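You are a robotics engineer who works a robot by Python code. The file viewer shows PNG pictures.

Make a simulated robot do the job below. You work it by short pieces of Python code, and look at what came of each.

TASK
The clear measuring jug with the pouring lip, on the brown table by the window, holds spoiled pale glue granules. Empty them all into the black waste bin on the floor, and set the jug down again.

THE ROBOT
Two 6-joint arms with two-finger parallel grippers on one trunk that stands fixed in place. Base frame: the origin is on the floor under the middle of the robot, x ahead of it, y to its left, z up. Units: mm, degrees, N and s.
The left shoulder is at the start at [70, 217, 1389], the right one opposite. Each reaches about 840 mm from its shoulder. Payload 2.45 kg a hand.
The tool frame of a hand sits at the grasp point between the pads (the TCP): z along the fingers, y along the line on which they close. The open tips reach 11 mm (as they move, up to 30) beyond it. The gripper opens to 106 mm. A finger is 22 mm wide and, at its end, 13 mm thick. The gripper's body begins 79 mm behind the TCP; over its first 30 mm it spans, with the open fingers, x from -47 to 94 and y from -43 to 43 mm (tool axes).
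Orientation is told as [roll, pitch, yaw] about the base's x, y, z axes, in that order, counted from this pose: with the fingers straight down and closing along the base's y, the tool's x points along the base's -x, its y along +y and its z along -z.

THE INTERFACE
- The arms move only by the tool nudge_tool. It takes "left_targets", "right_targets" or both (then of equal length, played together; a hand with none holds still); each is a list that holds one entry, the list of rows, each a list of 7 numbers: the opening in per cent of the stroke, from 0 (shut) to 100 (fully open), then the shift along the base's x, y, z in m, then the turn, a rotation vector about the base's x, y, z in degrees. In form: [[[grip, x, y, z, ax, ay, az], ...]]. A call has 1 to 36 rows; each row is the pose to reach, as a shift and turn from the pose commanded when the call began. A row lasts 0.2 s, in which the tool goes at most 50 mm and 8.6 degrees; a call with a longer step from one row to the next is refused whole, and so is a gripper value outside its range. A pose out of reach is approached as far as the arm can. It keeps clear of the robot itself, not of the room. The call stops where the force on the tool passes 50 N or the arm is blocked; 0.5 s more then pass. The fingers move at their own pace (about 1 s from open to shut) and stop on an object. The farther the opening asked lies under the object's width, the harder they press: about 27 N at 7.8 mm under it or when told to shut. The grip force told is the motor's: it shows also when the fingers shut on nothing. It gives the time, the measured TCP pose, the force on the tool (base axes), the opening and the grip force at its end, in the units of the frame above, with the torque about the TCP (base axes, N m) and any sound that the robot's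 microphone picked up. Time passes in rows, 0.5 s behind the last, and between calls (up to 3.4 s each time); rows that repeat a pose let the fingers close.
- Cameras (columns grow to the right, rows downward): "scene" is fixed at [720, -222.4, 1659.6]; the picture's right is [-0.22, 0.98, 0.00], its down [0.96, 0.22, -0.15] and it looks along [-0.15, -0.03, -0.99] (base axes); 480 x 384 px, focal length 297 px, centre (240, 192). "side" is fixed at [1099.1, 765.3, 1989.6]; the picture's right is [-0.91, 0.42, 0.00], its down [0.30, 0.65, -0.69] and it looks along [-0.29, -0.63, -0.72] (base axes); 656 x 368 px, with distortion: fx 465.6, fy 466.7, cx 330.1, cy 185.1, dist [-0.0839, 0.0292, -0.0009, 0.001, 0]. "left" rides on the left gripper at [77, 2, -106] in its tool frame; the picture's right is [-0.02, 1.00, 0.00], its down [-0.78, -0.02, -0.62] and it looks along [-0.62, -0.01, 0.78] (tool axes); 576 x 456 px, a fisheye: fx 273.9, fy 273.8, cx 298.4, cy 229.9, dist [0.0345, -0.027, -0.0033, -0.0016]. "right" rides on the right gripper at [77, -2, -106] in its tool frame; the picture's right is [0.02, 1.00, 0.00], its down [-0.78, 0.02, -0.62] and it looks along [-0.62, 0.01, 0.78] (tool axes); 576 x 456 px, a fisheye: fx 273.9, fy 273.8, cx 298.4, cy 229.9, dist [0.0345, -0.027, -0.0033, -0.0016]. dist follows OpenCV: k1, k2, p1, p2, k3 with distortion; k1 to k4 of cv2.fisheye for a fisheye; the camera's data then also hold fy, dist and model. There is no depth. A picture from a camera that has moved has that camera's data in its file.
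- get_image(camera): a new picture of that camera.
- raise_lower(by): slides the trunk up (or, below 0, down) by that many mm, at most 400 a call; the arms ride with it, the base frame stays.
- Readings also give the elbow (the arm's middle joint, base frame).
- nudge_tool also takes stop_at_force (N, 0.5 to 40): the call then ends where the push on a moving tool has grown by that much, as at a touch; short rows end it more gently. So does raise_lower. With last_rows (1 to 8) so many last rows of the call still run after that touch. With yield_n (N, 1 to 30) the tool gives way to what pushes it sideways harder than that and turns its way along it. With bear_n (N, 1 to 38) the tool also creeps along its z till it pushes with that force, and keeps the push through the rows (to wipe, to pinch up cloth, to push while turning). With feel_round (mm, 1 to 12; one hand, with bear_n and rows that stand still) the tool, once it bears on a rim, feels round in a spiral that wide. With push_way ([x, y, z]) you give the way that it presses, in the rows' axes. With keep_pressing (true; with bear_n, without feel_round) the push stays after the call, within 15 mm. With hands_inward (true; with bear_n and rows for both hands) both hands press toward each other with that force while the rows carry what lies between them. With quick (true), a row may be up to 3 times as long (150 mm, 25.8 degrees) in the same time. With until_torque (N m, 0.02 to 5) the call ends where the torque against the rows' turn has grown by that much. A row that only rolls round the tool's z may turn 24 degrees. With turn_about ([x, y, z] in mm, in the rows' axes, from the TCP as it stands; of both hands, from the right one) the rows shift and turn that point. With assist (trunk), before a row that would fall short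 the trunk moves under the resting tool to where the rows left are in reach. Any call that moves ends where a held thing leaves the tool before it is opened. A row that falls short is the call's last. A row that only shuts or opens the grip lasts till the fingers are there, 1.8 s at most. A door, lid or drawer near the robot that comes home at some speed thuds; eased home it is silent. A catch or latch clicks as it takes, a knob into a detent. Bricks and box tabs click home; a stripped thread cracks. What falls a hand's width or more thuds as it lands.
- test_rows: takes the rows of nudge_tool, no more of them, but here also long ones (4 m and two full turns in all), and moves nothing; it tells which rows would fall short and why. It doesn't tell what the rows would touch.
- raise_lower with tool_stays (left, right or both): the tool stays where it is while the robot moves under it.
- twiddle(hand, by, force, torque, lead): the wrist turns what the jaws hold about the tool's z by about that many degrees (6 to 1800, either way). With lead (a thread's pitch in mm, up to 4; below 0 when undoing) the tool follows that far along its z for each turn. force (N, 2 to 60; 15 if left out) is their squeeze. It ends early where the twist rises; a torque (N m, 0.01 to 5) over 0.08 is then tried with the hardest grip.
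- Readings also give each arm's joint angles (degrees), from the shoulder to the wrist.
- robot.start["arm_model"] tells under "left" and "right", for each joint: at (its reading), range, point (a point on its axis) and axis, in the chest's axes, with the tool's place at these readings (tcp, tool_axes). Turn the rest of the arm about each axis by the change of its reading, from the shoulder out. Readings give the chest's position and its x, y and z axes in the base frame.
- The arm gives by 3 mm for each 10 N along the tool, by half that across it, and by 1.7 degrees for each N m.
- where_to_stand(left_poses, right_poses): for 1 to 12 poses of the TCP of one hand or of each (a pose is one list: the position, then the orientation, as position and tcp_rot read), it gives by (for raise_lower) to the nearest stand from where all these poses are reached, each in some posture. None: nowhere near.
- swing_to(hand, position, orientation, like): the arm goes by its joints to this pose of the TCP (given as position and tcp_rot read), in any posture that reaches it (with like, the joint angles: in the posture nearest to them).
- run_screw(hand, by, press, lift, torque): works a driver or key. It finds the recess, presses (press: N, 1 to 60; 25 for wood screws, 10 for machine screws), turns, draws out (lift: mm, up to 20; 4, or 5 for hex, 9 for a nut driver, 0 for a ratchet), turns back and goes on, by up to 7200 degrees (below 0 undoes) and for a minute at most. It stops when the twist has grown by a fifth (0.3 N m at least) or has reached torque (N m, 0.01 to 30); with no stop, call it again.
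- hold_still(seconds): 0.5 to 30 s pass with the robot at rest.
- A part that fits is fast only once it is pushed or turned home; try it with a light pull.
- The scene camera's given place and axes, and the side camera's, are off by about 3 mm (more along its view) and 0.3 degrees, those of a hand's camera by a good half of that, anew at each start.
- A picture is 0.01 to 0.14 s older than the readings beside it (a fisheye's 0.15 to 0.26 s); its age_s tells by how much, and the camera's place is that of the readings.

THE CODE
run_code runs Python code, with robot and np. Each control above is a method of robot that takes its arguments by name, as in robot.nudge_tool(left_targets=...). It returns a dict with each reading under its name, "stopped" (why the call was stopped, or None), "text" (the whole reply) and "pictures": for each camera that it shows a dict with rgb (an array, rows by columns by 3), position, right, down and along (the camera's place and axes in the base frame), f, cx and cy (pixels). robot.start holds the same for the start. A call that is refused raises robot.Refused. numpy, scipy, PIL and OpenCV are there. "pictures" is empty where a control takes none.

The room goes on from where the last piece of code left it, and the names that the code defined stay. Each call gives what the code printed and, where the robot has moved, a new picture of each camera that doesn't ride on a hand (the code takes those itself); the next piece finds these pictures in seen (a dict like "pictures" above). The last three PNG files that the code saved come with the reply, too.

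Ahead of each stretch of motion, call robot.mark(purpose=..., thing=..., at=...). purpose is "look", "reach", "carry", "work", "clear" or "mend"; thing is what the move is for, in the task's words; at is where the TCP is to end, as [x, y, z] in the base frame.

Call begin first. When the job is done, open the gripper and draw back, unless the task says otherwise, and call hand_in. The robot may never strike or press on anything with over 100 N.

Request:
begin()

```text
The code runs in /workdir/runs/start0.
time_s: 0.0
left_position: [532.1, 217.0, 939.6]
left_tcp_rot: [0.1, 0.1, 0.0]
left_wrist_force: [-0.3, -0.5, -0.4]
left_wrist_torque: [0.01, -0.03, 0.02]
left_grip_width: 105.9
left_grip_force: 0.0
left_joint angles: [21.7, 0.0, 0.0, 79.7, 0.0, -101.3, 0.0]
left_elbow: [208.1, 214.4, 1123.9]
right_position: [316.0, -407.8, 941.1]
right_tcp_rot: [0.1, 0.2, -0.1]
right_wrist_force: [-0.5, -0.5, -0.4]
right_wrist_torque: [-0.02, 0.01, 0.03]
right_grip_width: 106.1
right_grip_force: 0.0
right_joint angles: [-40.8, 85.5, 0.0, 114.5, 66.6, -55.2, 30.2]
right_elbow: [78.7, -511.2, 1349.6]
trunk travel left (down, up): [-862.0, 78.0]
chest position: [3.5, -1.5, 1388.6]
chest axes: [[1.0, 0.0, -0.0024], [0.0, 1.0, 0.0011], [0.0024, -0.0011, 1.0]]
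at 0 s; pictures: scene, side
```

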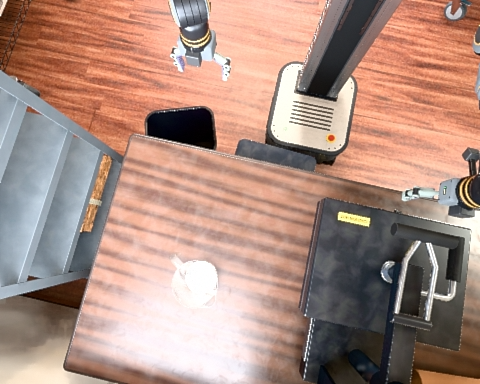

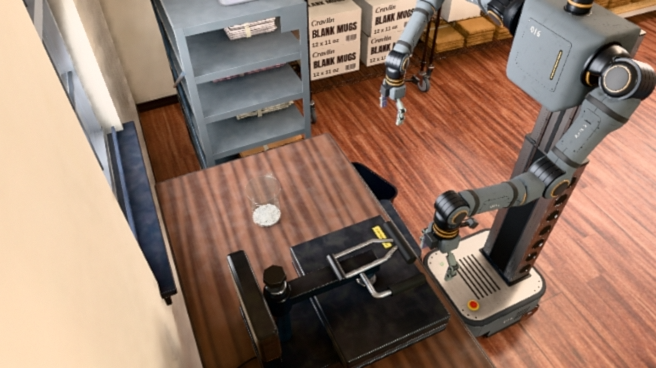

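```python
from PIL import Image
import cv2
print(robot.start.keys())
print(robot.start['arm_model'])
P={}
for c in ['scene','side','left','right']:
    r=robot.get_image(camera=c)
    P[c]=r['pictures'][c]
    print(c,{k:v for k,v in P[c].items() if k!='rgb'})
def crop(p,box,s,name):
    im=Image.fromarray(p['rgb']).crop(box)
    im=im.resize((im.width*s,im.height*s),Image.BICUBIC); im.save(name)
crop(P['scene'],(150,235,240,325),10,'a.png')
crop(P['side'],(225,155,310,240),10,'b.png')
crop(P['right'],(0,0,576,456),2,'c.png')
```

```text
dict_keys(['stopped', 'text', 'time_s', 'left_position', 'left_tcp_rot', 'left_wrist_force', 'left_wrist_torque', 'left_grip_width', 'left_grip_force', 'left_joint angles', 'left_elbow', 'right_position', 'right_tcp_rot', 'right_wrist_force', 'right_wrist_torque', 'right_grip_width', 'right_grip_force', 'right_joint angles', 'right_elbow', 'trunk travel left (down, up)', 'chest position', 'chest axes', 'pictures', 'arm_model'])
{'left': {'at': [21.71, 0.02, 0.0, 79.67, 0.02, -101.3, -0.01], 'range': [[-66.0, 170.0], [-23.0, 147.0], [0.0, 0.0], [2.0, 144.0], [-164.0, 164.0], [-115.0, 55.0], [-172.0, 172.0]], 'point': [[66.7, 149.2, 0.4], [66.7, 218.2, 0.4], [99.9, 218.2, -82.5], [204.9, 218.0, -264.9], [311.9, 218.0, -273.3], [526.7, 218.1, -229.5], [526.9, 218.0, -284.5]], 'axis': [[0.0, -1.0, 0.0011], [0.9282, 0.0004, 0.372], [0.0, 0.0, 0.0], [0.0001, -1.0, 0.0008], [-0.9799, -0.0003, -0.1996], [0.0, -1.0, 0.0012], [-0.0037, 0.0012, 1.0]], 'slides': [False, False, False, False, False, False, False], 'tcp': [527.5, 217.8, -446.5], 'tool_axes': [[-1.0, 0.0001, -0.0037], [0.0001, 1.0, -0.0012], [0.0037, -0.0012, -1.0]]}, 'right': {'at': [-40.78, 85.48, 0.0, 114.5, 66.64, -55.22, 30.22], 'range': [[-66.0, 170.0], [-23.0, 147.0], [0.0, 0.0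], [2.0, 144.0], [-164.0, 164.0], [-115.0, 55.0], [-172.0, 172.0]], 'point': [[66.7, -146.1, 0.8], [66.7, -215.1, 0.8], [62.1, -304.1, -4.4], [73.9, -511.8, -35.9], [155.3, -496.1, -104.1], [311.3, -405.6, -228.7], [311.5, -405.7, -283.7]], 'axis': [[0.0, -1.0, 0.0011], [-0.7587, 0.0007, 0.6514], [0.0, 0.0, 0.0], [0.6494, -0.0779, 0.7564], [0.7117, 0.4128, -0.5684], [0.5035, -0.864, 0.0029], [0.0036, -0.0013, -1.0]], 'slides': [False, False, False, False, False, False, False], 'tcp': [312.0, -405.9, -445.7], 'tool_axes': [[-1.0, -0.0001, -0.0036], [-0.0001, 1.0, -0.0013], [0.0036, -0.0013, -1.0]]}}
scene {'position': array([ 720. , -222.4, 1659.6]), 'right': array([-0.2216,  0.9751,  0.    ]), 'down': array([ 0.9638,  0.219 , -0.1524]), 'along': array([-0.1486, -0.0338, -0.9883]), 'f': 296.7, 'cx': 240.0, 'cy': 192.0, 'age_s': 0.074}
side {'position': array([1099.1,  765.3, 1989.6]), 'right': array([-0.9088,  0.4173,  0.    ]), 'down': array([ 0.3   ,  0.6534, -0.695 ]), 'along': array([-0.29  , -0.6316, -0.719 ]), 'f': 465.6, 'cx': 330.1, 'cy': 185.1, 'fy': 466.7, 'dist': array([-0.0839,  0.0292, -0.0009,  0.001 ,  0.    ]), 'model': 'radial', 'age_s': 0.095}
left {'position': array([ 455.9,  217.4, 1047.4]), 'right': array([0.0214, 0.9998, 0.0014]), 'down': array([ 0.784 , -0.0177,  0.6206]), 'along': array([ 0.6205, -0.0121, -0.7842]), 'f': 273.9, 'cx': 298.4, 'cy': 229.9, 'fy': 273.8, 'dist': array([ 0.0345, -0.027 , -0.0033, -0.0016]), 'model': 'fisheye', 'age_s': 0.182}
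right {'position': array([ 240.6, -409.9, 1047.6]), 'right': array([-2.210e-02,  9.998e-01, -5.000e-04]), 'down': array([0.784 , 0.0176, 0.6205]), 'along': array([ 0.6204,  0.0133, -0.7842]), 'f': 273.9, 'cx': 298.4, 'cy': 229.9, 'fy': 273.8, 'dist': array([ 0.0345, -0.027 , -0.0033, -0.0016]), 'model': 'fisheye', 'age_s': 0.221}
at 0 s; pictures: a.png, b.png, c.png
```

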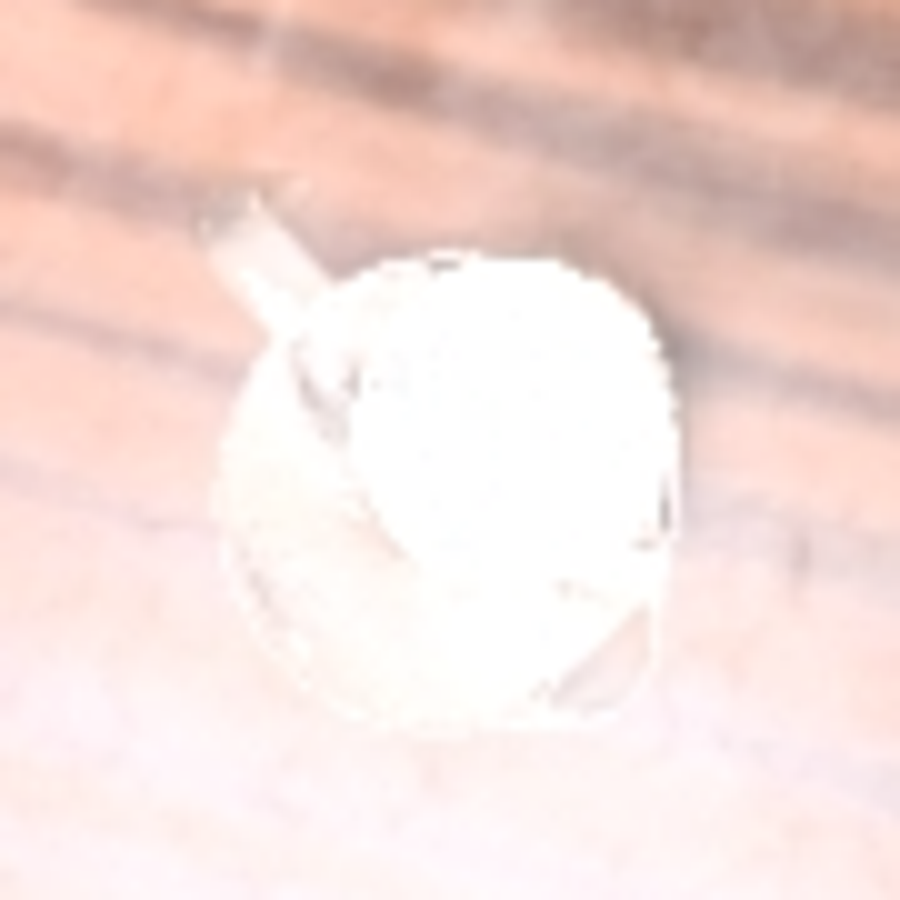

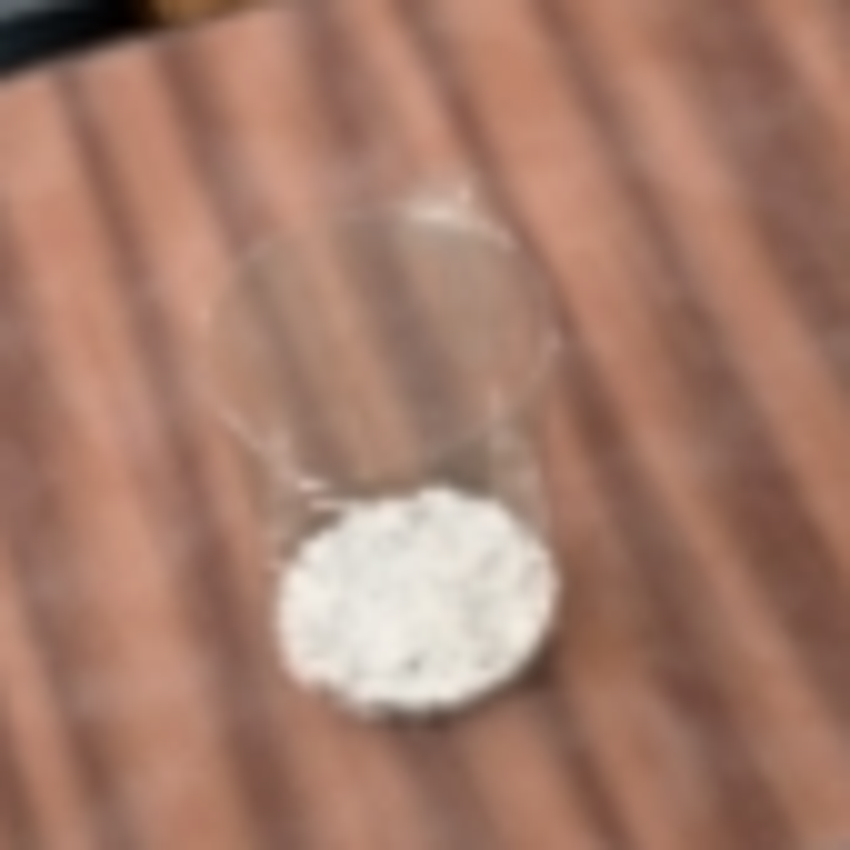

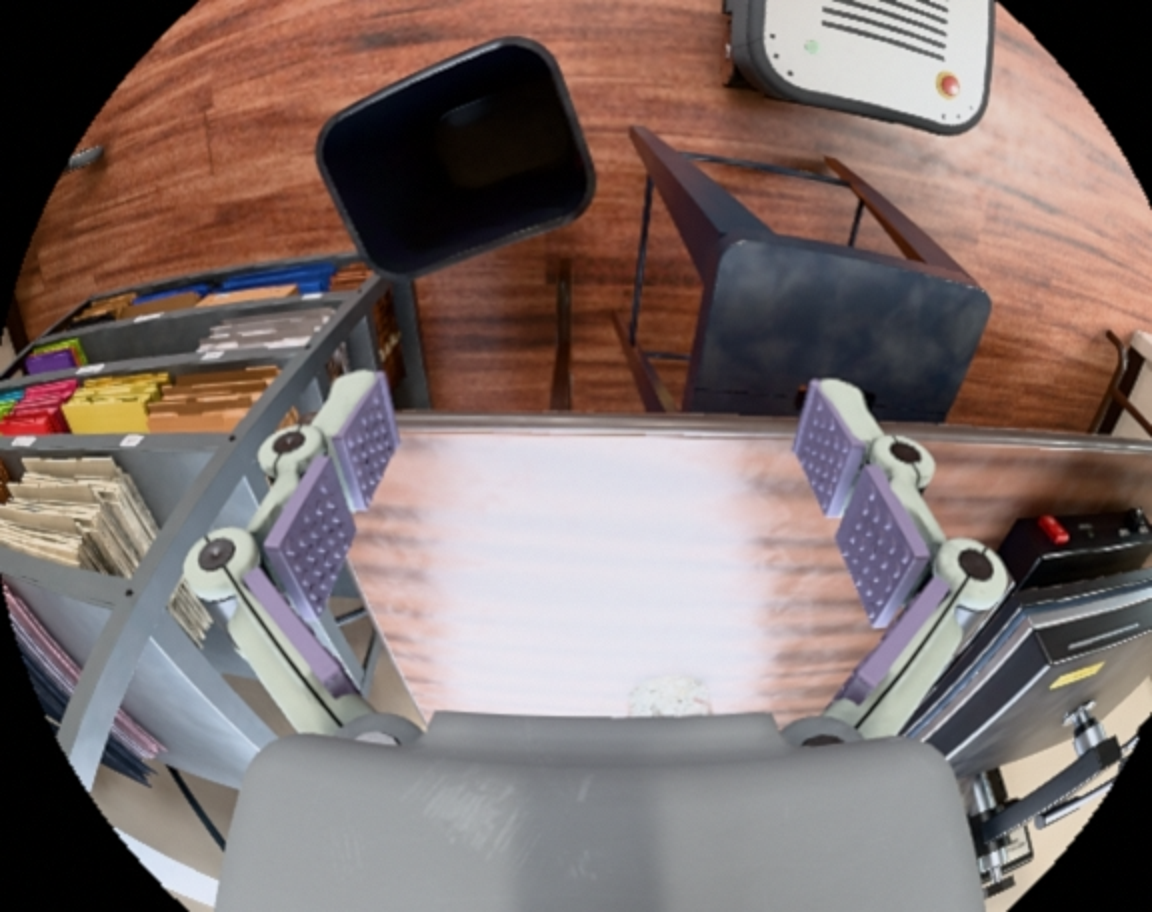

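```python
def KD(p):
    return np.array([[p['f'],0,p['cx']],[0,p.get('fy',p['f']),p['cy']],[0,0,1.]])
def ray(p,u,v):
    K=KD(p); pt=np.array([[[u,v]]],float)
    m=p.get('model')
    if m=='fisheye': n=cv2.fisheye.undistortPoints(pt,K,np.array(p['dist'],float))[0,0]
    elif m=='radial': n=cv2.undistortPoints(pt,K,np.array(p['dist'],float))[0,0]
    else: n=np.array([(u-p['cx'])/p['f'],(v-p['cy'])/p['f']])
    d=n[0]*p['right']+n[1]*p['down']+p['along']
    return np.array(p['position'],float),d/np.linalg.norm(d)
def proj(p,X):
    X=np.atleast_2d(np.array(X,float))-p['position']
    Y=np.stack([X@p['right'],X@p['down'],X@p['along']],1)
    K=KD(p);m=p.get('model')
    if m=='fisheye':
        r=np.hypot(Y[:,0],Y[:,1]);th=np.arctan2(r,Y[:,2]);k=p['dist']
        td=th*(1+k[0]*th**2+k[1]*th**4+k[2]*th**6+k[3]*th**8)
        return np.stack([K[0,0]*td*Y[:,0]/r+K[0,2],K[1,1]*td*Y[:,1]/r+K[1,2]],1)
    d=np.array(p['dist'],float) if m=='radial' else np.zeros(5)
    return cv2.projectPoints(Y,np.zeros(3),np.zeros(3),K,d)[0][:,0]
def atz(p,u,v,z):
    o,d=ray(p,u,v); return o+d*(z-o[2])/d[2]
def tri(*obs):
    A=np.zeros((3,3));b=np.zeros(3);R=[]
    for p,u,v in obs:
        o,d=ray(p,u,v);M=np.eye(3)-np.outer(d,d);A+=M;b+=M@o;R.append((o,M))
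    X=np.linalg.solve(A,b)
    return X.round(1),[round(float(np.linalg.norm(M@(X-o))),1) for o,M in R]
np.set_printoptions(suppress=True,precision=2)
def avg(c,n=8):
    ps=[robot.get_image(camera=c)['pictures'][c] for i in range(n)]
    p=dict(ps[-1]);p['rgb']=np.mean([q['rgb'] for q in ps],0).round().astype(np.uint8);return p
for c in P: P[c]=avg(c)
crop(P['scene'],(0,0,480,384),3,'a.png')
crop(P['side'],(130,90,460,300),4,'b.png')
crop(P['left'],(0,0,576,456),2,'c.png')
```

```text
at 0 s; pictures: a.png, b.png, c.png
```

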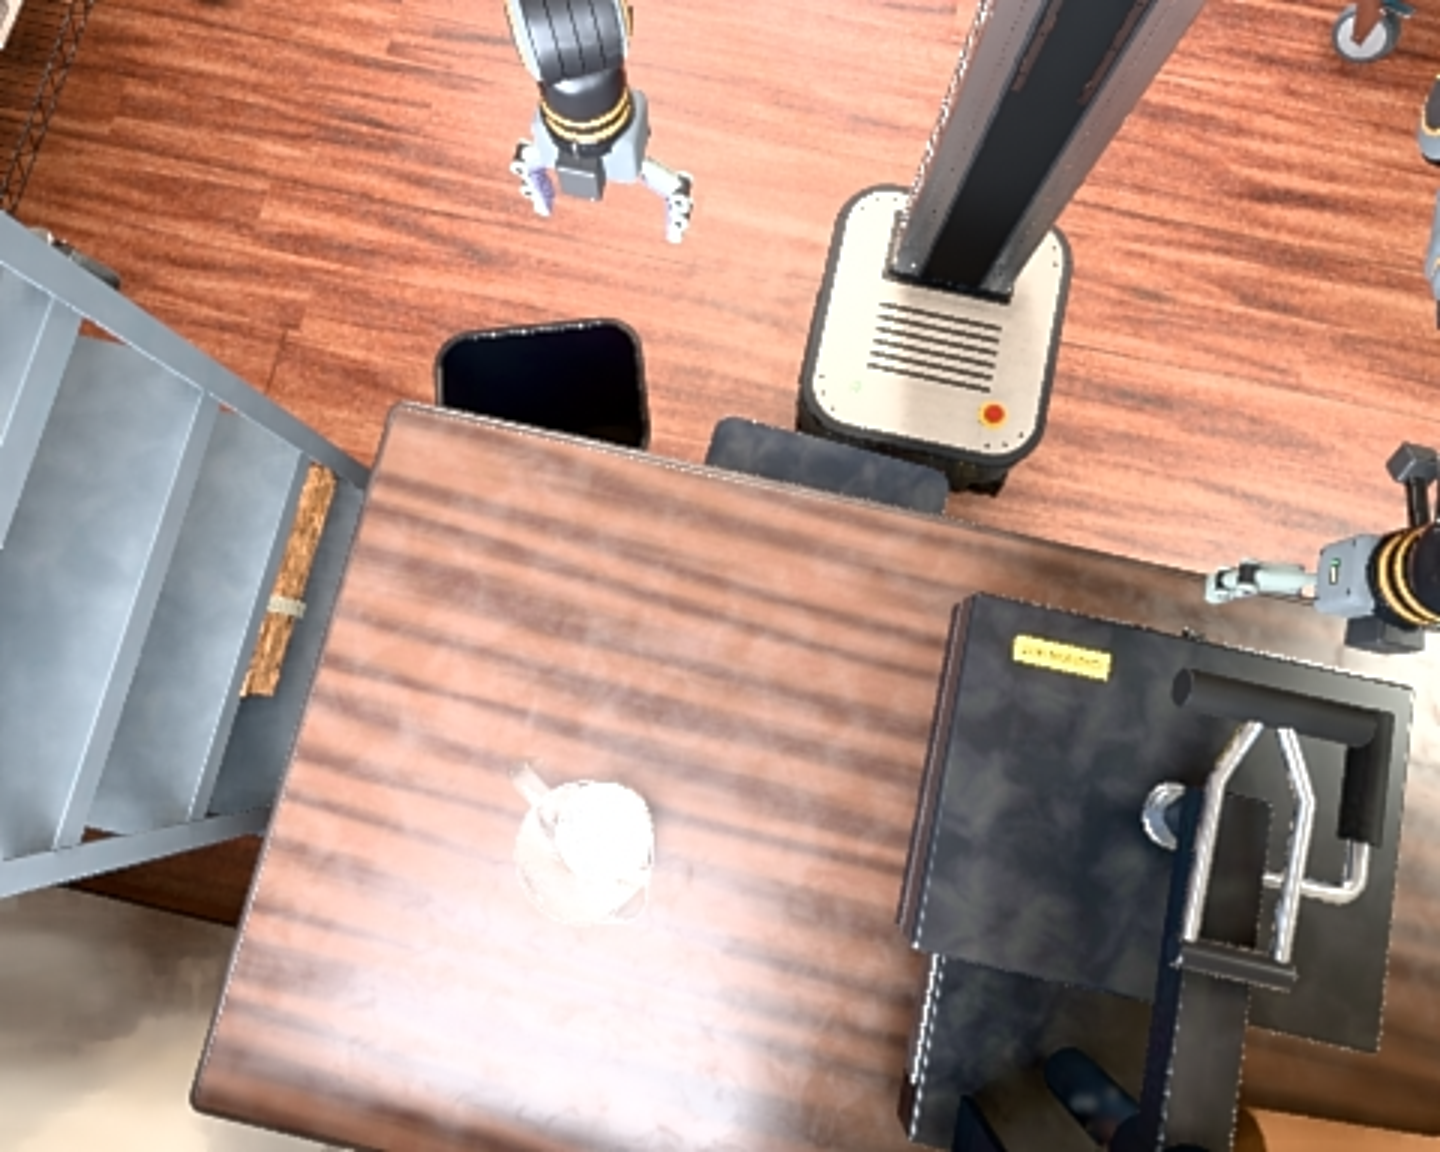

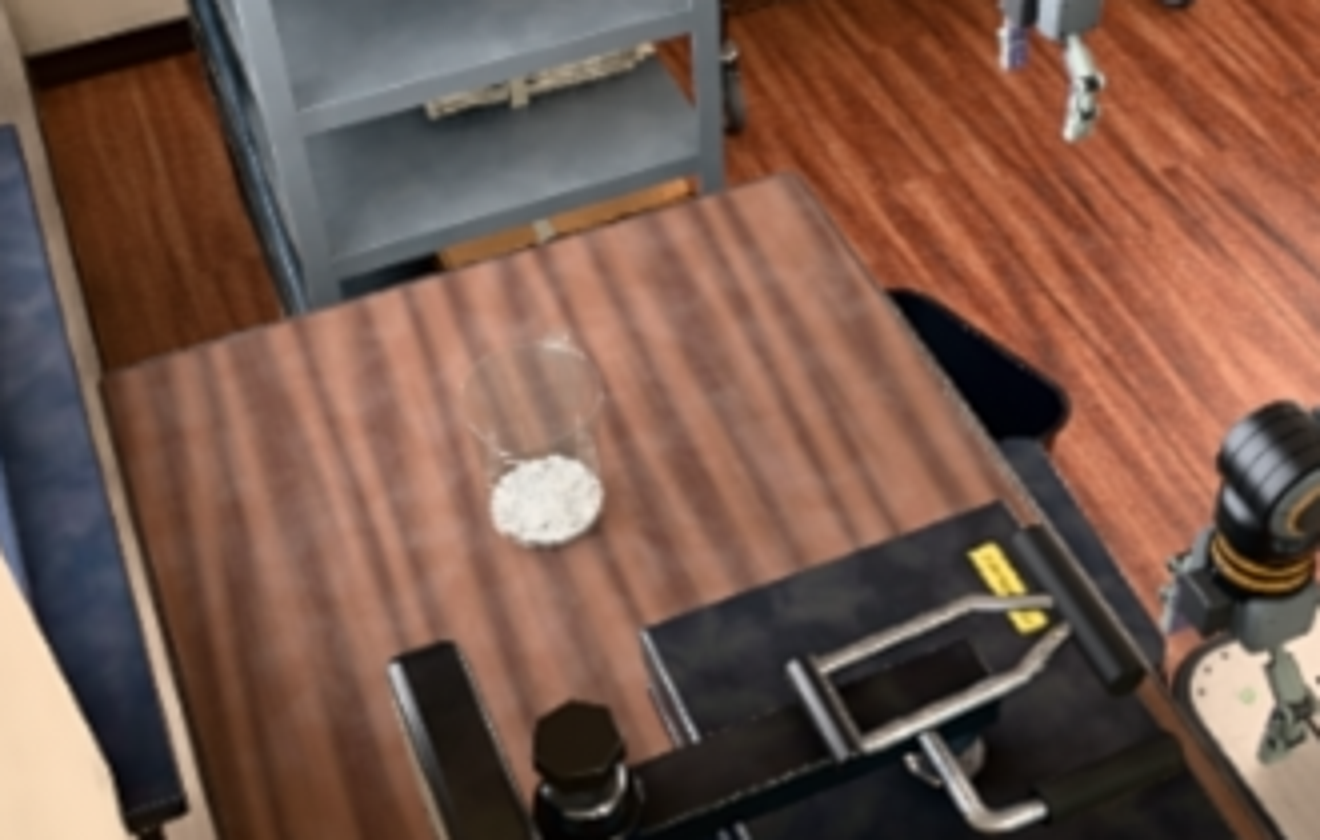

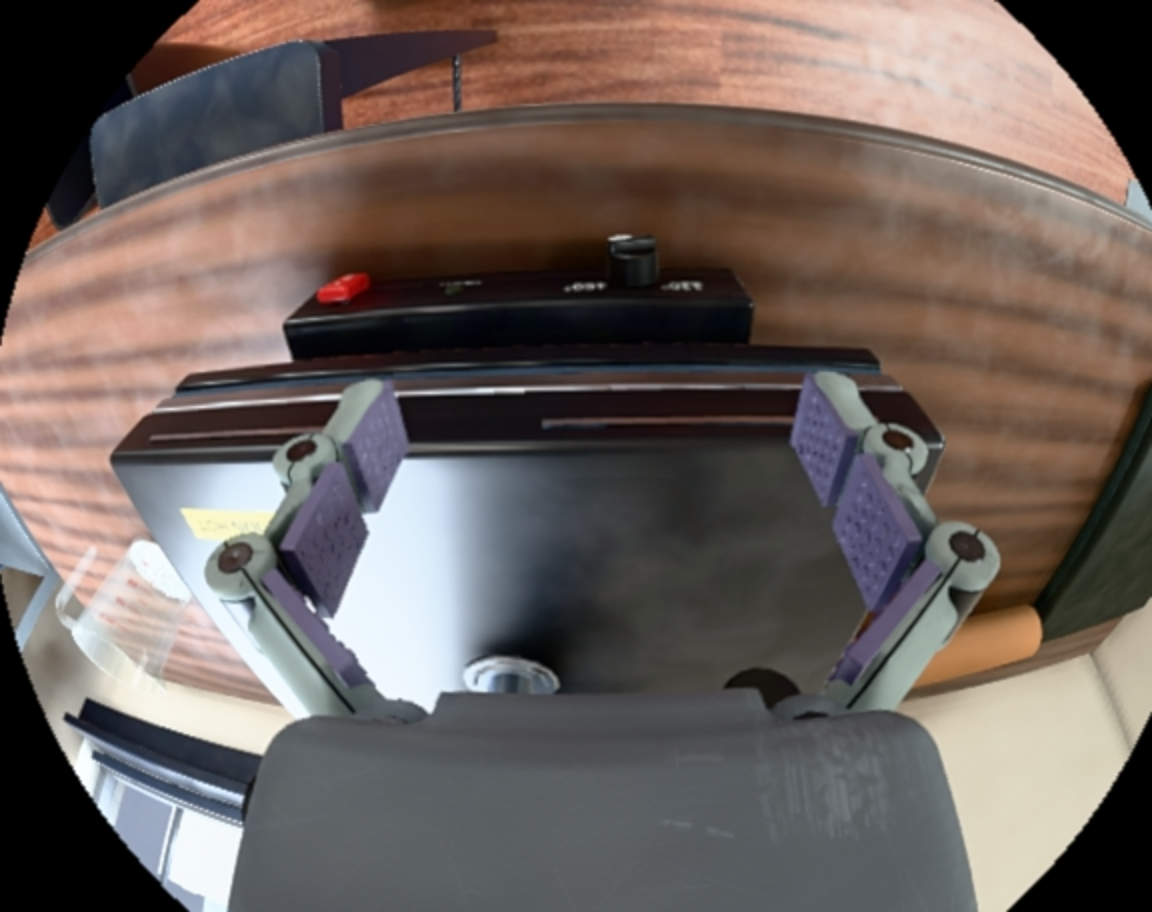

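```python
S,D,L,Rr=P['scene'],P['side'],P['left'],P['right']
def px(x,y,s,x0=0,y0=0): return ((x+.5)/s-.5+x0,(y+.5)/s-.5+y0)
print('table corner',tri((S,*px(395,403,3)),(D,*px(793,170,4,130,90))))
print('table corner2',tri((S,*px(190,1108,3)),(D,*px(102,376,4,130,90))))
print('granules',tri((S,*px(510,425,10,150,235)),(D,*px(418,598,10,225,155))))
print('rim',tri((S,*px(445,500,10,150,235)),(D,*px(383,345,10,225,155))))
print('press corner',tri((S,*px(975,592,3)),(D,*px(1003,500,4,130,90))))
print('press corner2',tri((S,*px(912,945,3)),(D,*px(645,628,4,130,90))))
def cropc(p,box,s,name,lo=0,hi=255):
    a=np.clip((p['rgb'].astype(float)-lo)/(hi-lo)*255,0,255).astype(np.uint8)
    crop({'rgb':a},box,s,name)
cropc(L,(15,255,115,360),10,'a.png',80,255)
cropc(S,(150,235,240,325),10,'b.png',190,255)
cropc(D,(225,155,310,240),10,'c.png',60,220)
```

```text
table corner (array([ 463. , -651.5,  709.2]), [3.5, 3.5])
table corner2 (array([1199.8, -639.5,  723.5]), [4.8, 4.8])
granules (array([ 859.2, -312.2,  723.5]), [3.6, 3.6])
rim (array([ 859.8, -310.4,  856.9]), [5.1, 5.1])
press corner (array([564.6, -26.8, 881. ]), [1.8, 1.8])
press corner2 (array([865.8, -25.7, 886.6]), [3.1, 3.1])
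at 0 s; pictures: a.png, b.png, c.png
```

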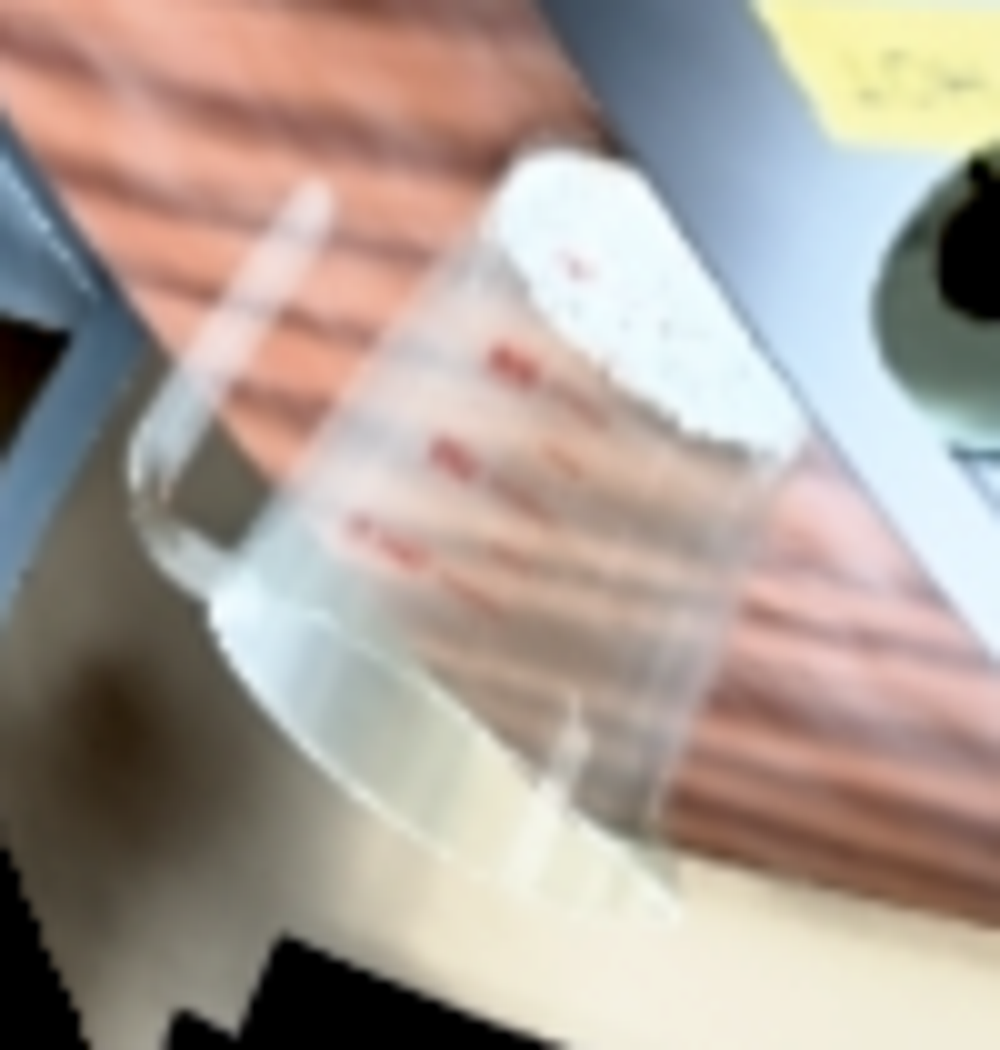

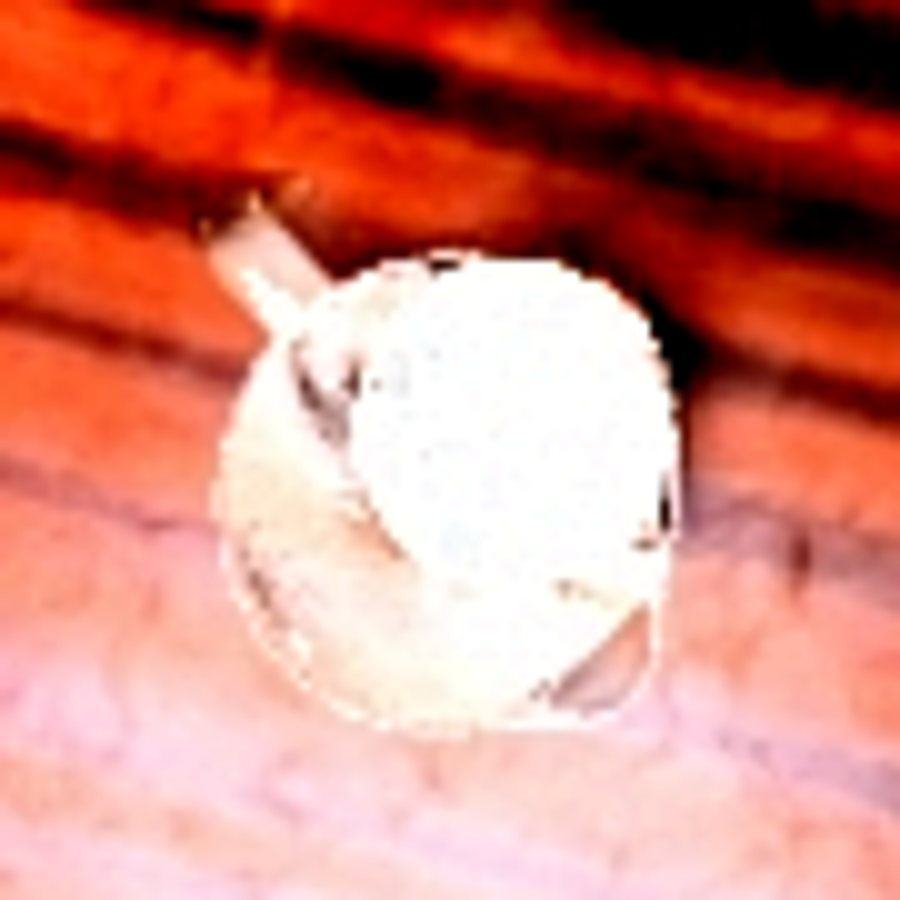

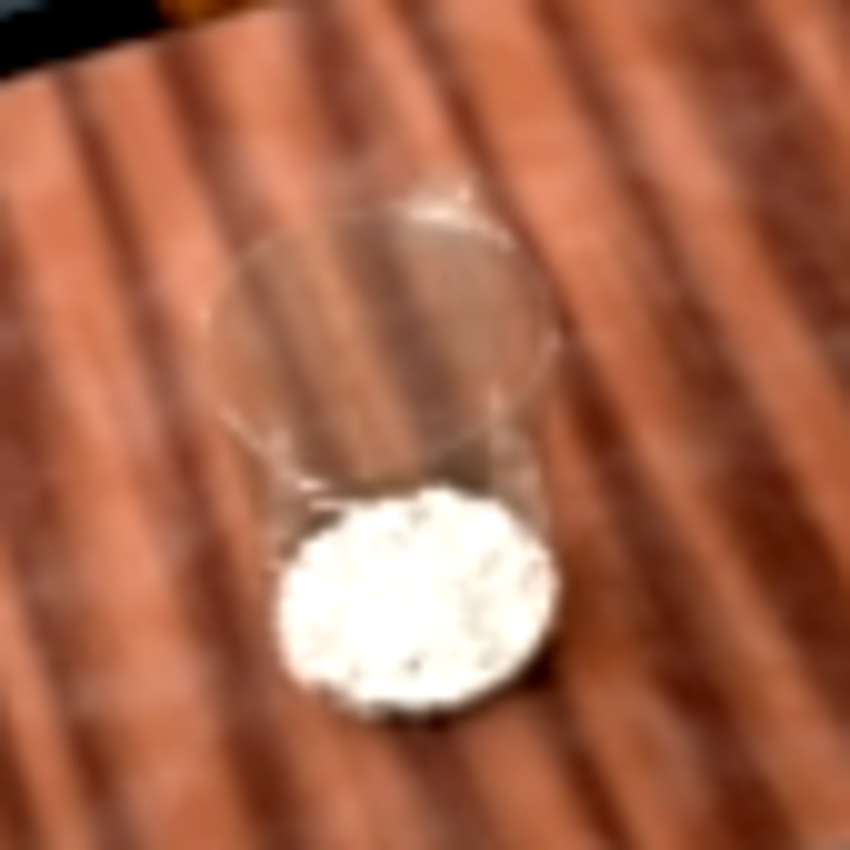

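```python
s=lambda x,y:(S,*px(x,y,10,150,235))
d=lambda x,y:(D,*px(x,y,10,225,155))
l=lambda x,y:(L,*px(x,y,10,15,255))
r=lambda x,y:(Rr,*px(x,y,2))
print('rim c',tri(s(445,500),d(383,345),l(425,745)))
print('rim c',tri(s(445,500),l(425,745)))
print('lip',tri(s(635,700),l(680,915)),tri(s(635,700),l(680,915),d(318,500)))
print('handle root',tri(s(305,315),l(215,590)),tri(s(305,315),l(215,590),d(435,210)))
print('handle corner',tri(s(232,222),l(135,480)))
print('handle end',tri(s(275,205),l(322,190)))
print('gran',tri(s(510,425),l(645,305)),tri(s(510,425),l(645,305),d(418,598)))
for z in (857,):
    for q in [(215,510),(680,500),(445,255),(445,735),(635,700),(305,315),(232,222),(205,240),(257,200),(280,335),(332,290)]:
        print(q,atz(*s(*q),z))
# bin
print('bin corner A',tri((S,*px(632,322,3)),r(535,40)))
print('bin corner B',tri((S,*px(440,347,3)),r(320,135)))
print('bin corner A',tri((S,*px(632,322,3)),r(535,40),(D,*px(1068,405,4,130,90))))
print('stool corner',tri((S,*px(720,420,3)),r(728,240)))
print('stool corner2',tri((S,*px(945,470,3)),r(988,290)))
crop(Rr,(140,0,320,160),6,'a.png')
crop(S,(130,90,230,170),10,'b.png')
```

```text
rim c (array([ 860.1, -308.4,  861.8]), [5.0, 5.9, 1.6])
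rim c (array([ 863.7, -312. ,  861.9]), [0.2, 0.2])
lip (array([ 900.8, -251.1,  867.6]), [1.6, 1.6]) (array([ 899.8, -248.7,  865.5]), [3.5, 3.0, 4.9])
handle root (array([ 825.1, -360.5,  859.8]), [1.6, 1.6]) (array([ 822.4, -358.4,  861. ]), [4.0, 0.6, 3.6])
handle corner (array([ 807. , -387.9,  848.4]), [2.2, 2.2])
handle end (array([ 812. , -395.5,  749.4]), [0.0, 0.0])
gran (array([ 861. , -313. ,  732.5]), [0.2, 0.2]) (array([ 859.2, -310.2,  731.1]), [3.5, 2.7, 5.5])
(215, 510) [ 880.14 -370.59  857.  ]
(680, 500) [ 850.8  -252.83  857.  ]
(445, 255) [ 803.75 -327.96  857.  ]
(445, 735) [ 921.2  -298.34  857.  ]
(635, 700) [ 901.94 -252.55  857.  ]
(305, 315) [ 826.92 -360.16  857.  ]
(232, 222) [ 807.96 -385.05  857.  ]
(205, 240) [ 814.06 -390.83  857.  ]
(257, 200) [ 800.97 -380.05  857.  ]
(280, 335) [ 833.34 -365.29  857.  ]
(332, 290) [ 819.11 -354.83  857.  ]
bin corner A (array([ 181.7, -480. ,  397.5]), [1.7, 1.7])
bin corner B (array([ 269.4, -767.7,  351. ]), [3.7, 3.7])
bin corner A (array([ 178.4, -481.7,  382.6]), [3.7, 2.3, 1.6])
stool corner (array([ 363.2, -300.2,  589.3]), [4.7, 4.7])
stool corner2 (array([370.1, -19.9, 600.8]), [0.4, 0.4])
at 0 s; pictures: a.png, b.png
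```

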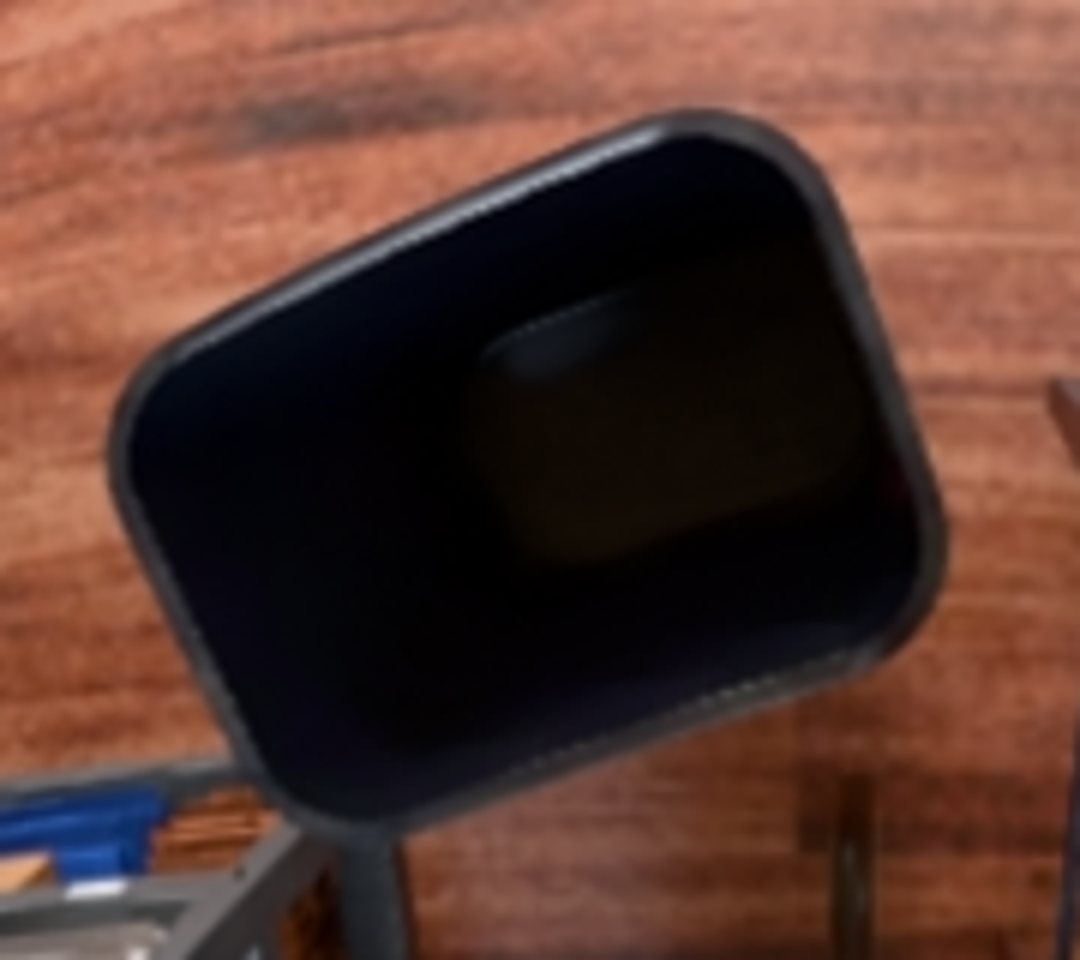

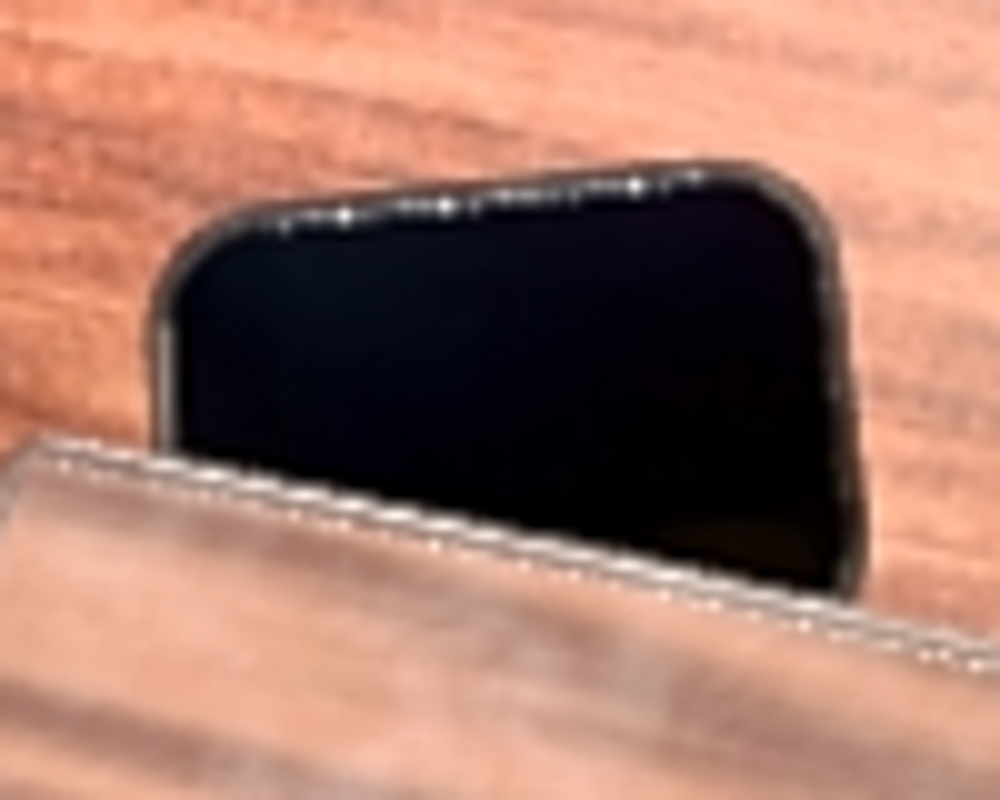

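```python
from scipy.optimize import least_squares
rb=[(Rr,*px(x,y,6,140,0)) for x,y in [(108,450),(125,385),(165,345),(300,272),(450,198),(600,133),(700,108),(770,123),(825,175),(880,330),(925,450),(948,550),(930,615),(885,662),(750,715),(600,768),(450,822),(350,838),(285,812),(235,755),(170,630)]]
sb=[(S,*px(x,y,10,130,90)) for x,y in [(150,420),(150,320),(180,250),(250,205),(400,190),(600,168),(720,158),(790,175),(835,240),(850,380),(868,520)]]
db=[(D,*px(x,y,4,130,90)) for x,y in [(910,287),(940,299),(1000,343),(1055,383),(1072,408),(1060,432)]]
def sd(q,X):
    cx,cy,a,hx,hy,rr=q[:6]
    c,s_=np.cos(a),np.sin(a);v=np.array([(X[0]-cx)*c+(X[1]-cy)*s_,-(X[0]-cx)*s_+(X[1]-cy)*c])
    e=np.abs(v)-[hx-rr,hy-rr]
    return np.linalg.norm(np.maximum(e,0))+min(max(e),0)-rr
f=lambda q:[sd(q,atz(*o,q[6])) for o in rb+sb+db]
o=least_squares(f,[320,-600,0.3,115,160,40,380]);print(o.x,np.degrees(o.x[2]),np.round(o.fun,1));BIN=o.x
# table edge
for z in (705,715,725):
    print(z,[atz(*r(x,y),z) for x,y in [(450,425),(600,428),(760,432)]],[atz(S,*px(x,y,3),z) for x,y in [(500,425),(800,490)]],[atz(L,*px(x,y,2),z) for x,y in [(600,113)]])
# shelf post
for z in (0,300,600,900,1200):
    print(z,[atz(S,*px(x,y,3),z) for x,y in [(365,468),(200,350),(0,212)]])
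print('shelf', tri((S,*px(215,395,3)),(D,*px(705,160,4,130,90))), tri((S,*px(75,305,3)),(D,*px(700,15,4,130,90))))
crop(D,(100,0,500,200),3,'a.png')
```

```text
[ 324.34 -585.31    0.32  123.14  159.58   59.69  378.49] 18.466332742584463 [-1.  -0.9 -3.2 -3.1 -1.6 -0.4  0.   1.4  0.9 -0.1  1.6  1.1  1.   0.
  0.8  1.4  0.7 -2.8 -3.  -0.5  1.5  3.3  1.3  0.4 -0.4 -1.3  0.3 -0.2
 -0.7 -5.6 -6.6 -4.2  0.2  4.5  1.8  0.6  6.6  6.4]
705 [array([ 479.28, -519.14,  705.  ]), array([ 480.17, -402.72,  705.  ]), array([ 480.36, -276.73,  705.  ])] [array([ 463.89, -533.2 ,  705.  ]), array([ 462.6 , -191.67,  705.  ])] [array([469.99, 219.18, 705.  ])]
715 [array([ 472.31, -515.95,  715.  ]), array([ 473.18, -402.93,  715.  ]), array([ 473.36, -280.61,  715.  ])] [array([ 466.58, -529.95,  715.  ]), array([ 465.3 , -191.99,  715.  ])] [array([469.58, 219.13, 715.  ])]
725 [array([ 465.34, -512.76,  725.  ]), array([ 466.19, -403.14,  725.  ]), array([ 466.36, -284.5 ,  725.  ])] [array([ 469.26, -526.69,  725.  ]), array([ 467.99, -192.31,  725.  ])] [array([469.17, 219.07, 725.  ])]
0 [array([ 415.35, -993.66,    0.  ]), array([  257.33, -1376.78,     0.  ]), array([   66.92, -1859.86,     0.  ])]
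300 [array([ 470.42, -854.24,  300.  ]), array([  340.97, -1168.11,   300.  ]), array([  184.97, -1563.86,   300.  ])]
600 [array([ 525.49, -714.82,  600.  ]), array([ 424.6 , -959.43,  600.  ]), array([  303.03, -1267.87,   600.  ])]
900 [array([ 580.56, -575.4 ,  900.  ]), array([ 508.24, -750.76,  900.  ]), array([ 421.08, -971.87,  900.  ])]
1200 [array([ 635.63, -435.99, 1200.  ]), array([ 591.87, -542.09, 1200.  ]), array([ 539.14, -675.87, 1200.  ])]
shelf (array([  428. , -1029.2,   432.2]), [11.3, 11.3]) (array([  381.7, -1150.4,   571.3]), [13.5, 13.5])
at 0 s; pictures: a.png
```

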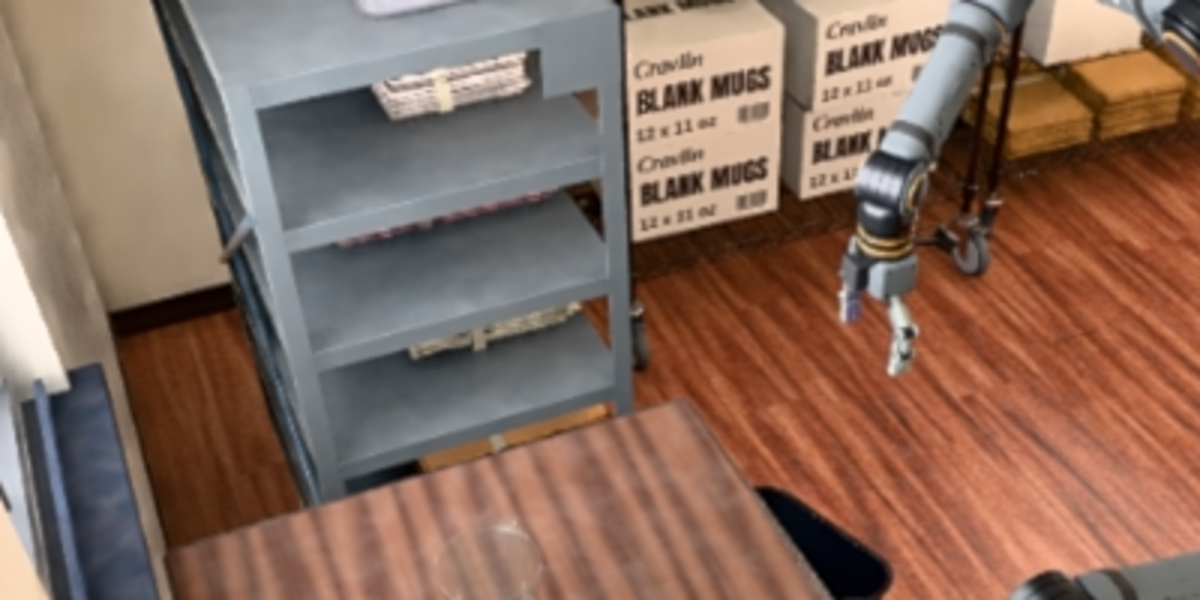

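```python
from scipy.spatial.transform import Rotation as Rot, Slerp
AM=robot.start['arm_model']
def fk(q,side='right',chest=None):
    m=AM[side];Rm=np.eye(3);t=np.zeros(3);pts=[]
    for i in range(7):
        a=np.array(m['axis'][i]);p=np.array(m['point'][i])
        pts.append(Rm@p+t)
        if np.linalg.norm(a)<.5: continue
        Ri=Rot.from_rotvec(a/np.linalg.norm(a)*np.radians(q[i]-m['at'][i])).as_matrix()
        t=t+Rm@(p-Ri@p);Rm=Rm@Ri
    c=np.array([3.5,-1.5,1388.6]) if chest is None else np.array(chest)
    C=np.array(robot.start['chest axes']).T
    return C@(Rm@np.array(m['tcp'])+t)+c, C@Rm@np.array(m['tool_axes']).T, np.array(pts)@C.T+c
R0=np.diag([-1.,1,-1])
def rpy2R(r): return Rot.from_euler('xyz',r,degrees=True).as_matrix()@R0
def R2rpy(R): return Rot.from_matrix(R@R0.T).as_euler('xyz',degrees=True)
idx=[0,1,3,4,5,6]
def ik(p,R,q0,side='right',cz=1388.6):
    rg=np.array(AM[side]['range'])[idx]
    def f(x):
        q=np.zeros(7);q[idx]=x;a,b,_=fk(q,side,[3.5,-1.5,cz])
        return np.r_[a-p,200*Rot.from_matrix(b@R.T).as_rotvec()]
    o=least_squares(f,np.clip(np.array(q0,float)[idx],rg[:,0]+.01,rg[:,1]-.01),bounds=(rg[:,0],rg[:,1]),max_nfev=60)
    q=np.zeros(7);q[idx]=o.x;return q,np.linalg.norm(o.fun)
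def toolR(az,pitch):
    a,p=np.radians([az,pitch]);z=np.array([np.cos(a)*np.cos(p),np.sin(a)*np.cos(p),-np.sin(p)])
    x=np.array([np.cos(a)*np.sin(p),np.sin(a)*np.sin(p),np.cos(p)]);return np.stack([x,np.cross(z,x),z],1)
rng=np.random.default_rng(0)
def allik(p,R,cz,side='right',n=14):
    rg=np.array(AM[side]['range']);out=[]
    for i in range(n):
        q,e=ik(p,R,rng.uniform(rg[:,0],rg[:,1]),side,cz)
        if e<1 and not any(np.abs(q-u).max()<3 for u in out): out.append(q)
    return out
for cz in (1050,990):
  for pitch in (10,20,30):
    print(cz,pitch,[q.round() for q in allik(np.array([800,-384,803]),toolR(-35.4,pitch),cz)])
# finger geometry from the right camera
Rt=rpy2R(robot.start['right_tcp_rot']);pt=np.array(robot.start['right_position'])
for nm,(x,y),xx in [('tip near',(381,372),11),('tip far',(399,437),-11),('base near',(337,440),11),('base far',(364,511),-11),('mid near',(328,456),11),('mid far',(355,530),-11),('midb near',(272,546),11),('midb far',(315,620),-11),('kn1',(288,441),11),('kn1 out',(258,455),11),('kn2',(215,552),11),('kn2 out',(184,560),11),('tip out',(340,378),8),('R tip near',(810,380),11),('R tip far',(794,447),-11),('R base near',(853,448),11)]:
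    o_,d_=ray(*r(x,y));o_=Rt.T@(o_-pt);d_=Rt.T@d_;print(nm,o_+d_*(xx-o_[0])/d_[0])
print('leg foot',atz(*r(560,258),0),'stool foot',atz(*r(637,130),0),'shelf foot',atz(*r(405,280),0),atz(*r(395,265),0))
```

```text
1050 10 [array([ 46.,   5.,   0.,  45., 113.,  34.,  73.]), array([  46.,    5.,    0.,   45.,  -67.,  -34., -107.])]
1050 20 [array([  48.,    5.,    0.,   47.,  -46.,  -40., -126.]), array([ 48.,   5.,   0.,  47., 134.,  40.,  54.])]
1050 30 [array([  53.,    6.,    0.,   45.,  -33.,  -48., -137.])]
990 10 [array([ 46.,   5.,   0.,  55., 126.,  39.,  57.]), array([  46.,    5.,    0.,   55.,  -54.,  -39., -123.])]
990 20 [array([  50.,    6.,    0.,   55.,  -39.,  -47., -136.]), array([ 50.,   6.,   0.,  55., 141.,  47.,  44.])]
990 30 [array([  55.,    6.,    0.,   51.,  -29.,  -56., -143.])]
tip near [ 11.   -55.     8.82]
tip far [-11.   -55.06  11.23]
base near [ 11.   -55.5  -19.86]
base far [-11.   -55.41 -18.38]
mid near [ 11.   -55.4  -25.31]
mid far [-11.   -55.6  -24.71]
midb near [ 11.   -56.76 -50.48]
midb far [-11.   -56.39 -50.24]
kn1 [ 11.   -67.62 -20.41]
kn1 out [ 11.   -73.02 -25.47]
kn2 [ 11.   -68.39 -53.22]
kn2 out [ 11.   -74.61 -55.97]
tip out [  8.   -68.46  11.4 ]
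R tip near [11.   53.17  9.46]
R tip far [-11.    54.33  10.34]
R base near [ 11.    54.03 -18.96]
leg foot [ 567.39 -476.04    0.  ] stool foot [ 313.03 -337.67    0.  ] shelf foot [ 606.56 -796.92    0.  ] [ 572.56 -814.24    0.  ]
at 0 s; pictures: none, as the robot has not moved
```

```python
# shelf post (vertical line) from two views
def hline(p,u,v):
    o,d=ray(p,u,v);return o[:2],d[:2]/np.linalg.norm(d[:2])
o1,d1=hline(*r(232,438));o2,d2=hline(S,*px(200,365,3));t=np.linalg.solve(np.stack([d1,-d2],1),o2-o1);print('shelf post',o1+d1*t[0])
JC=np.array([863.,-312]);JA=54.8;ZT=719.;ZR=862.
def jugpts(JC=JC,JA=JA,rr=61,rb_=50.5,ZR=ZR,hand=((61,857),(82,855),(92,848),(96,838),(98,750))):
    a=np.radians(JA);u=np.array([np.cos(a),np.sin(a),0]);c=np.r_[JC,0];th=np.linspace(0,2*np.pi,49)
    ring=lambda r_,z:c+np.stack([r_*np.cos(th),r_*np.sin(th),z+0*th],1)
    return [ring(rr,ZR),ring(rb_,ZT),np.array([c-u*r_+[0,0,z] for r_,z in hand]),np.array([c+u*rr+[0,0,ZR],c+u*72+[0,0,ZR]])]
def overlay(p,box,s_,name,lines,lo=0,hi=255):
    a=np.clip((p['rgb'].astype(float)-lo)/(hi-lo)*255,0,255).astype(np.uint8)
    im=Image.fromarray(a).crop(box);im=np.array(im.resize((im.width*s_,im.height*s_),Image.BICUBIC))
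    for ln in lines:
        uv=(proj(p,ln)-box[:2]+.5)*s_-.5
        cv2.polylines(im,[uv.round().astype(np.int32)],False,(0,160,255),1,cv2.LINE_AA)
    Image.fromarray(im).save(name)
overlay(L,(15,255,115,360),10,'a.png',jugpts(),80,255)
overlay(S,(150,235,240,325),10,'b.png',jugpts(),190,255)
overlay(D,(225,155,310,240),10,'c.png',jugpts(),60,220)
def jugR(az,tilt): return Rot.from_euler('ZY',[az,tilt],degrees=True).as_matrix()   # x to the lip, z up
for pitch in (15,25):
  G=jugR(JA,0).T@toolR(JA-90,pitch);lipv=np.array([-168,15,-55.])
  for cz in (1010,):
    for az in (55,35,18):
      print('pitch',pitch,'cz',cz,'az',az)
      for tilt,lz in [(0,700),(50,530),(90,430),(130,420)]:
        Rj=jugR(az,tilt);p=np.array([305,-600,lz])+Rj@lipv
        print('   ',tilt,p.round(),[q.round().tolist() for q in allik(p,Rj@G,cz,n=8)])
```

```text
shelf post [ 516.23 -761.04]
pitch 15 cz 1010 az 55
    0 [ 196. -729.  645.] []
    50 [ 207. -714.  623.] []
    90 [ 261. -636.  598.] [[-50.0, 49.0, 0.0, 88.0, -75.0, -65.0, -120.0]]
    130 [ 330. -537.  584.] [[-33.0, 27.0, 0.0, 83.0, -102.0, -63.0, -165.0]]
pitch 15 cz 1010 az 35
    0 [ 159. -684.  645.] []
    50 [ 173. -674.  623.] []
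    90 [ 251. -619.  598.] [[-41.0, 40.0, 0.0, 93.0, -63.0, -76.0, -140.0]]
    130 [ 350. -550.  584.] []
pitch 15 cz 1010 az 18
    0 [ 141. -638.  645.] []
    50 [ 158. -632.  623.] [[-65.0, 66.0, 0.0, 109.0, -26.0, -95.0, -85.0]]
    90 [ 248. -603.  598.] [[-30.0, 32.0, 0.0, 91.0, -59.0, -88.0, -151.0]]
    130 [ 363. -565.  584.] [[-6.0, 17.0, 0.0, 66.0, -86.0, -82.0, 171.0]]
pitch 25 cz 1010 az 55
    0 [ 196. -729.  645.] []
    50 [ 207. -714.  623.] []
    90 [ 261. -636.  598.] [[-46.0, 45.0, 0.0, 90.0, -67.0, -70.0, -130.0]]
    130 [ 330. -537.  584.] [[-25.0, 22.0, 0.0, 75.0, -106.0, -71.0, -165.0]]
pitch 25 cz 1010 az 35
    0 [ 159. -684.  645.] []
    50 [ 173. -674.  623.] []
    90 [ 251. -619.  598.] [[-35.0, 36.0, 0.0, 91.0, -59.0, -82.0, -146.0]]
    130 [ 350. -550.  584.] []
pitch 25 cz 1010 az 18
    0 [ 141. -638.  645.] []
    50 [ 158. -632.  623.] []
    90 [ 248. -603.  598.] [[-23.0, 30.0, 0.0, 87.0, -57.0, -95.0, -154.0]]
    130 [ 363. -565.  584.] []
at 0 s; pictures: a.png, b.png, c.png
```

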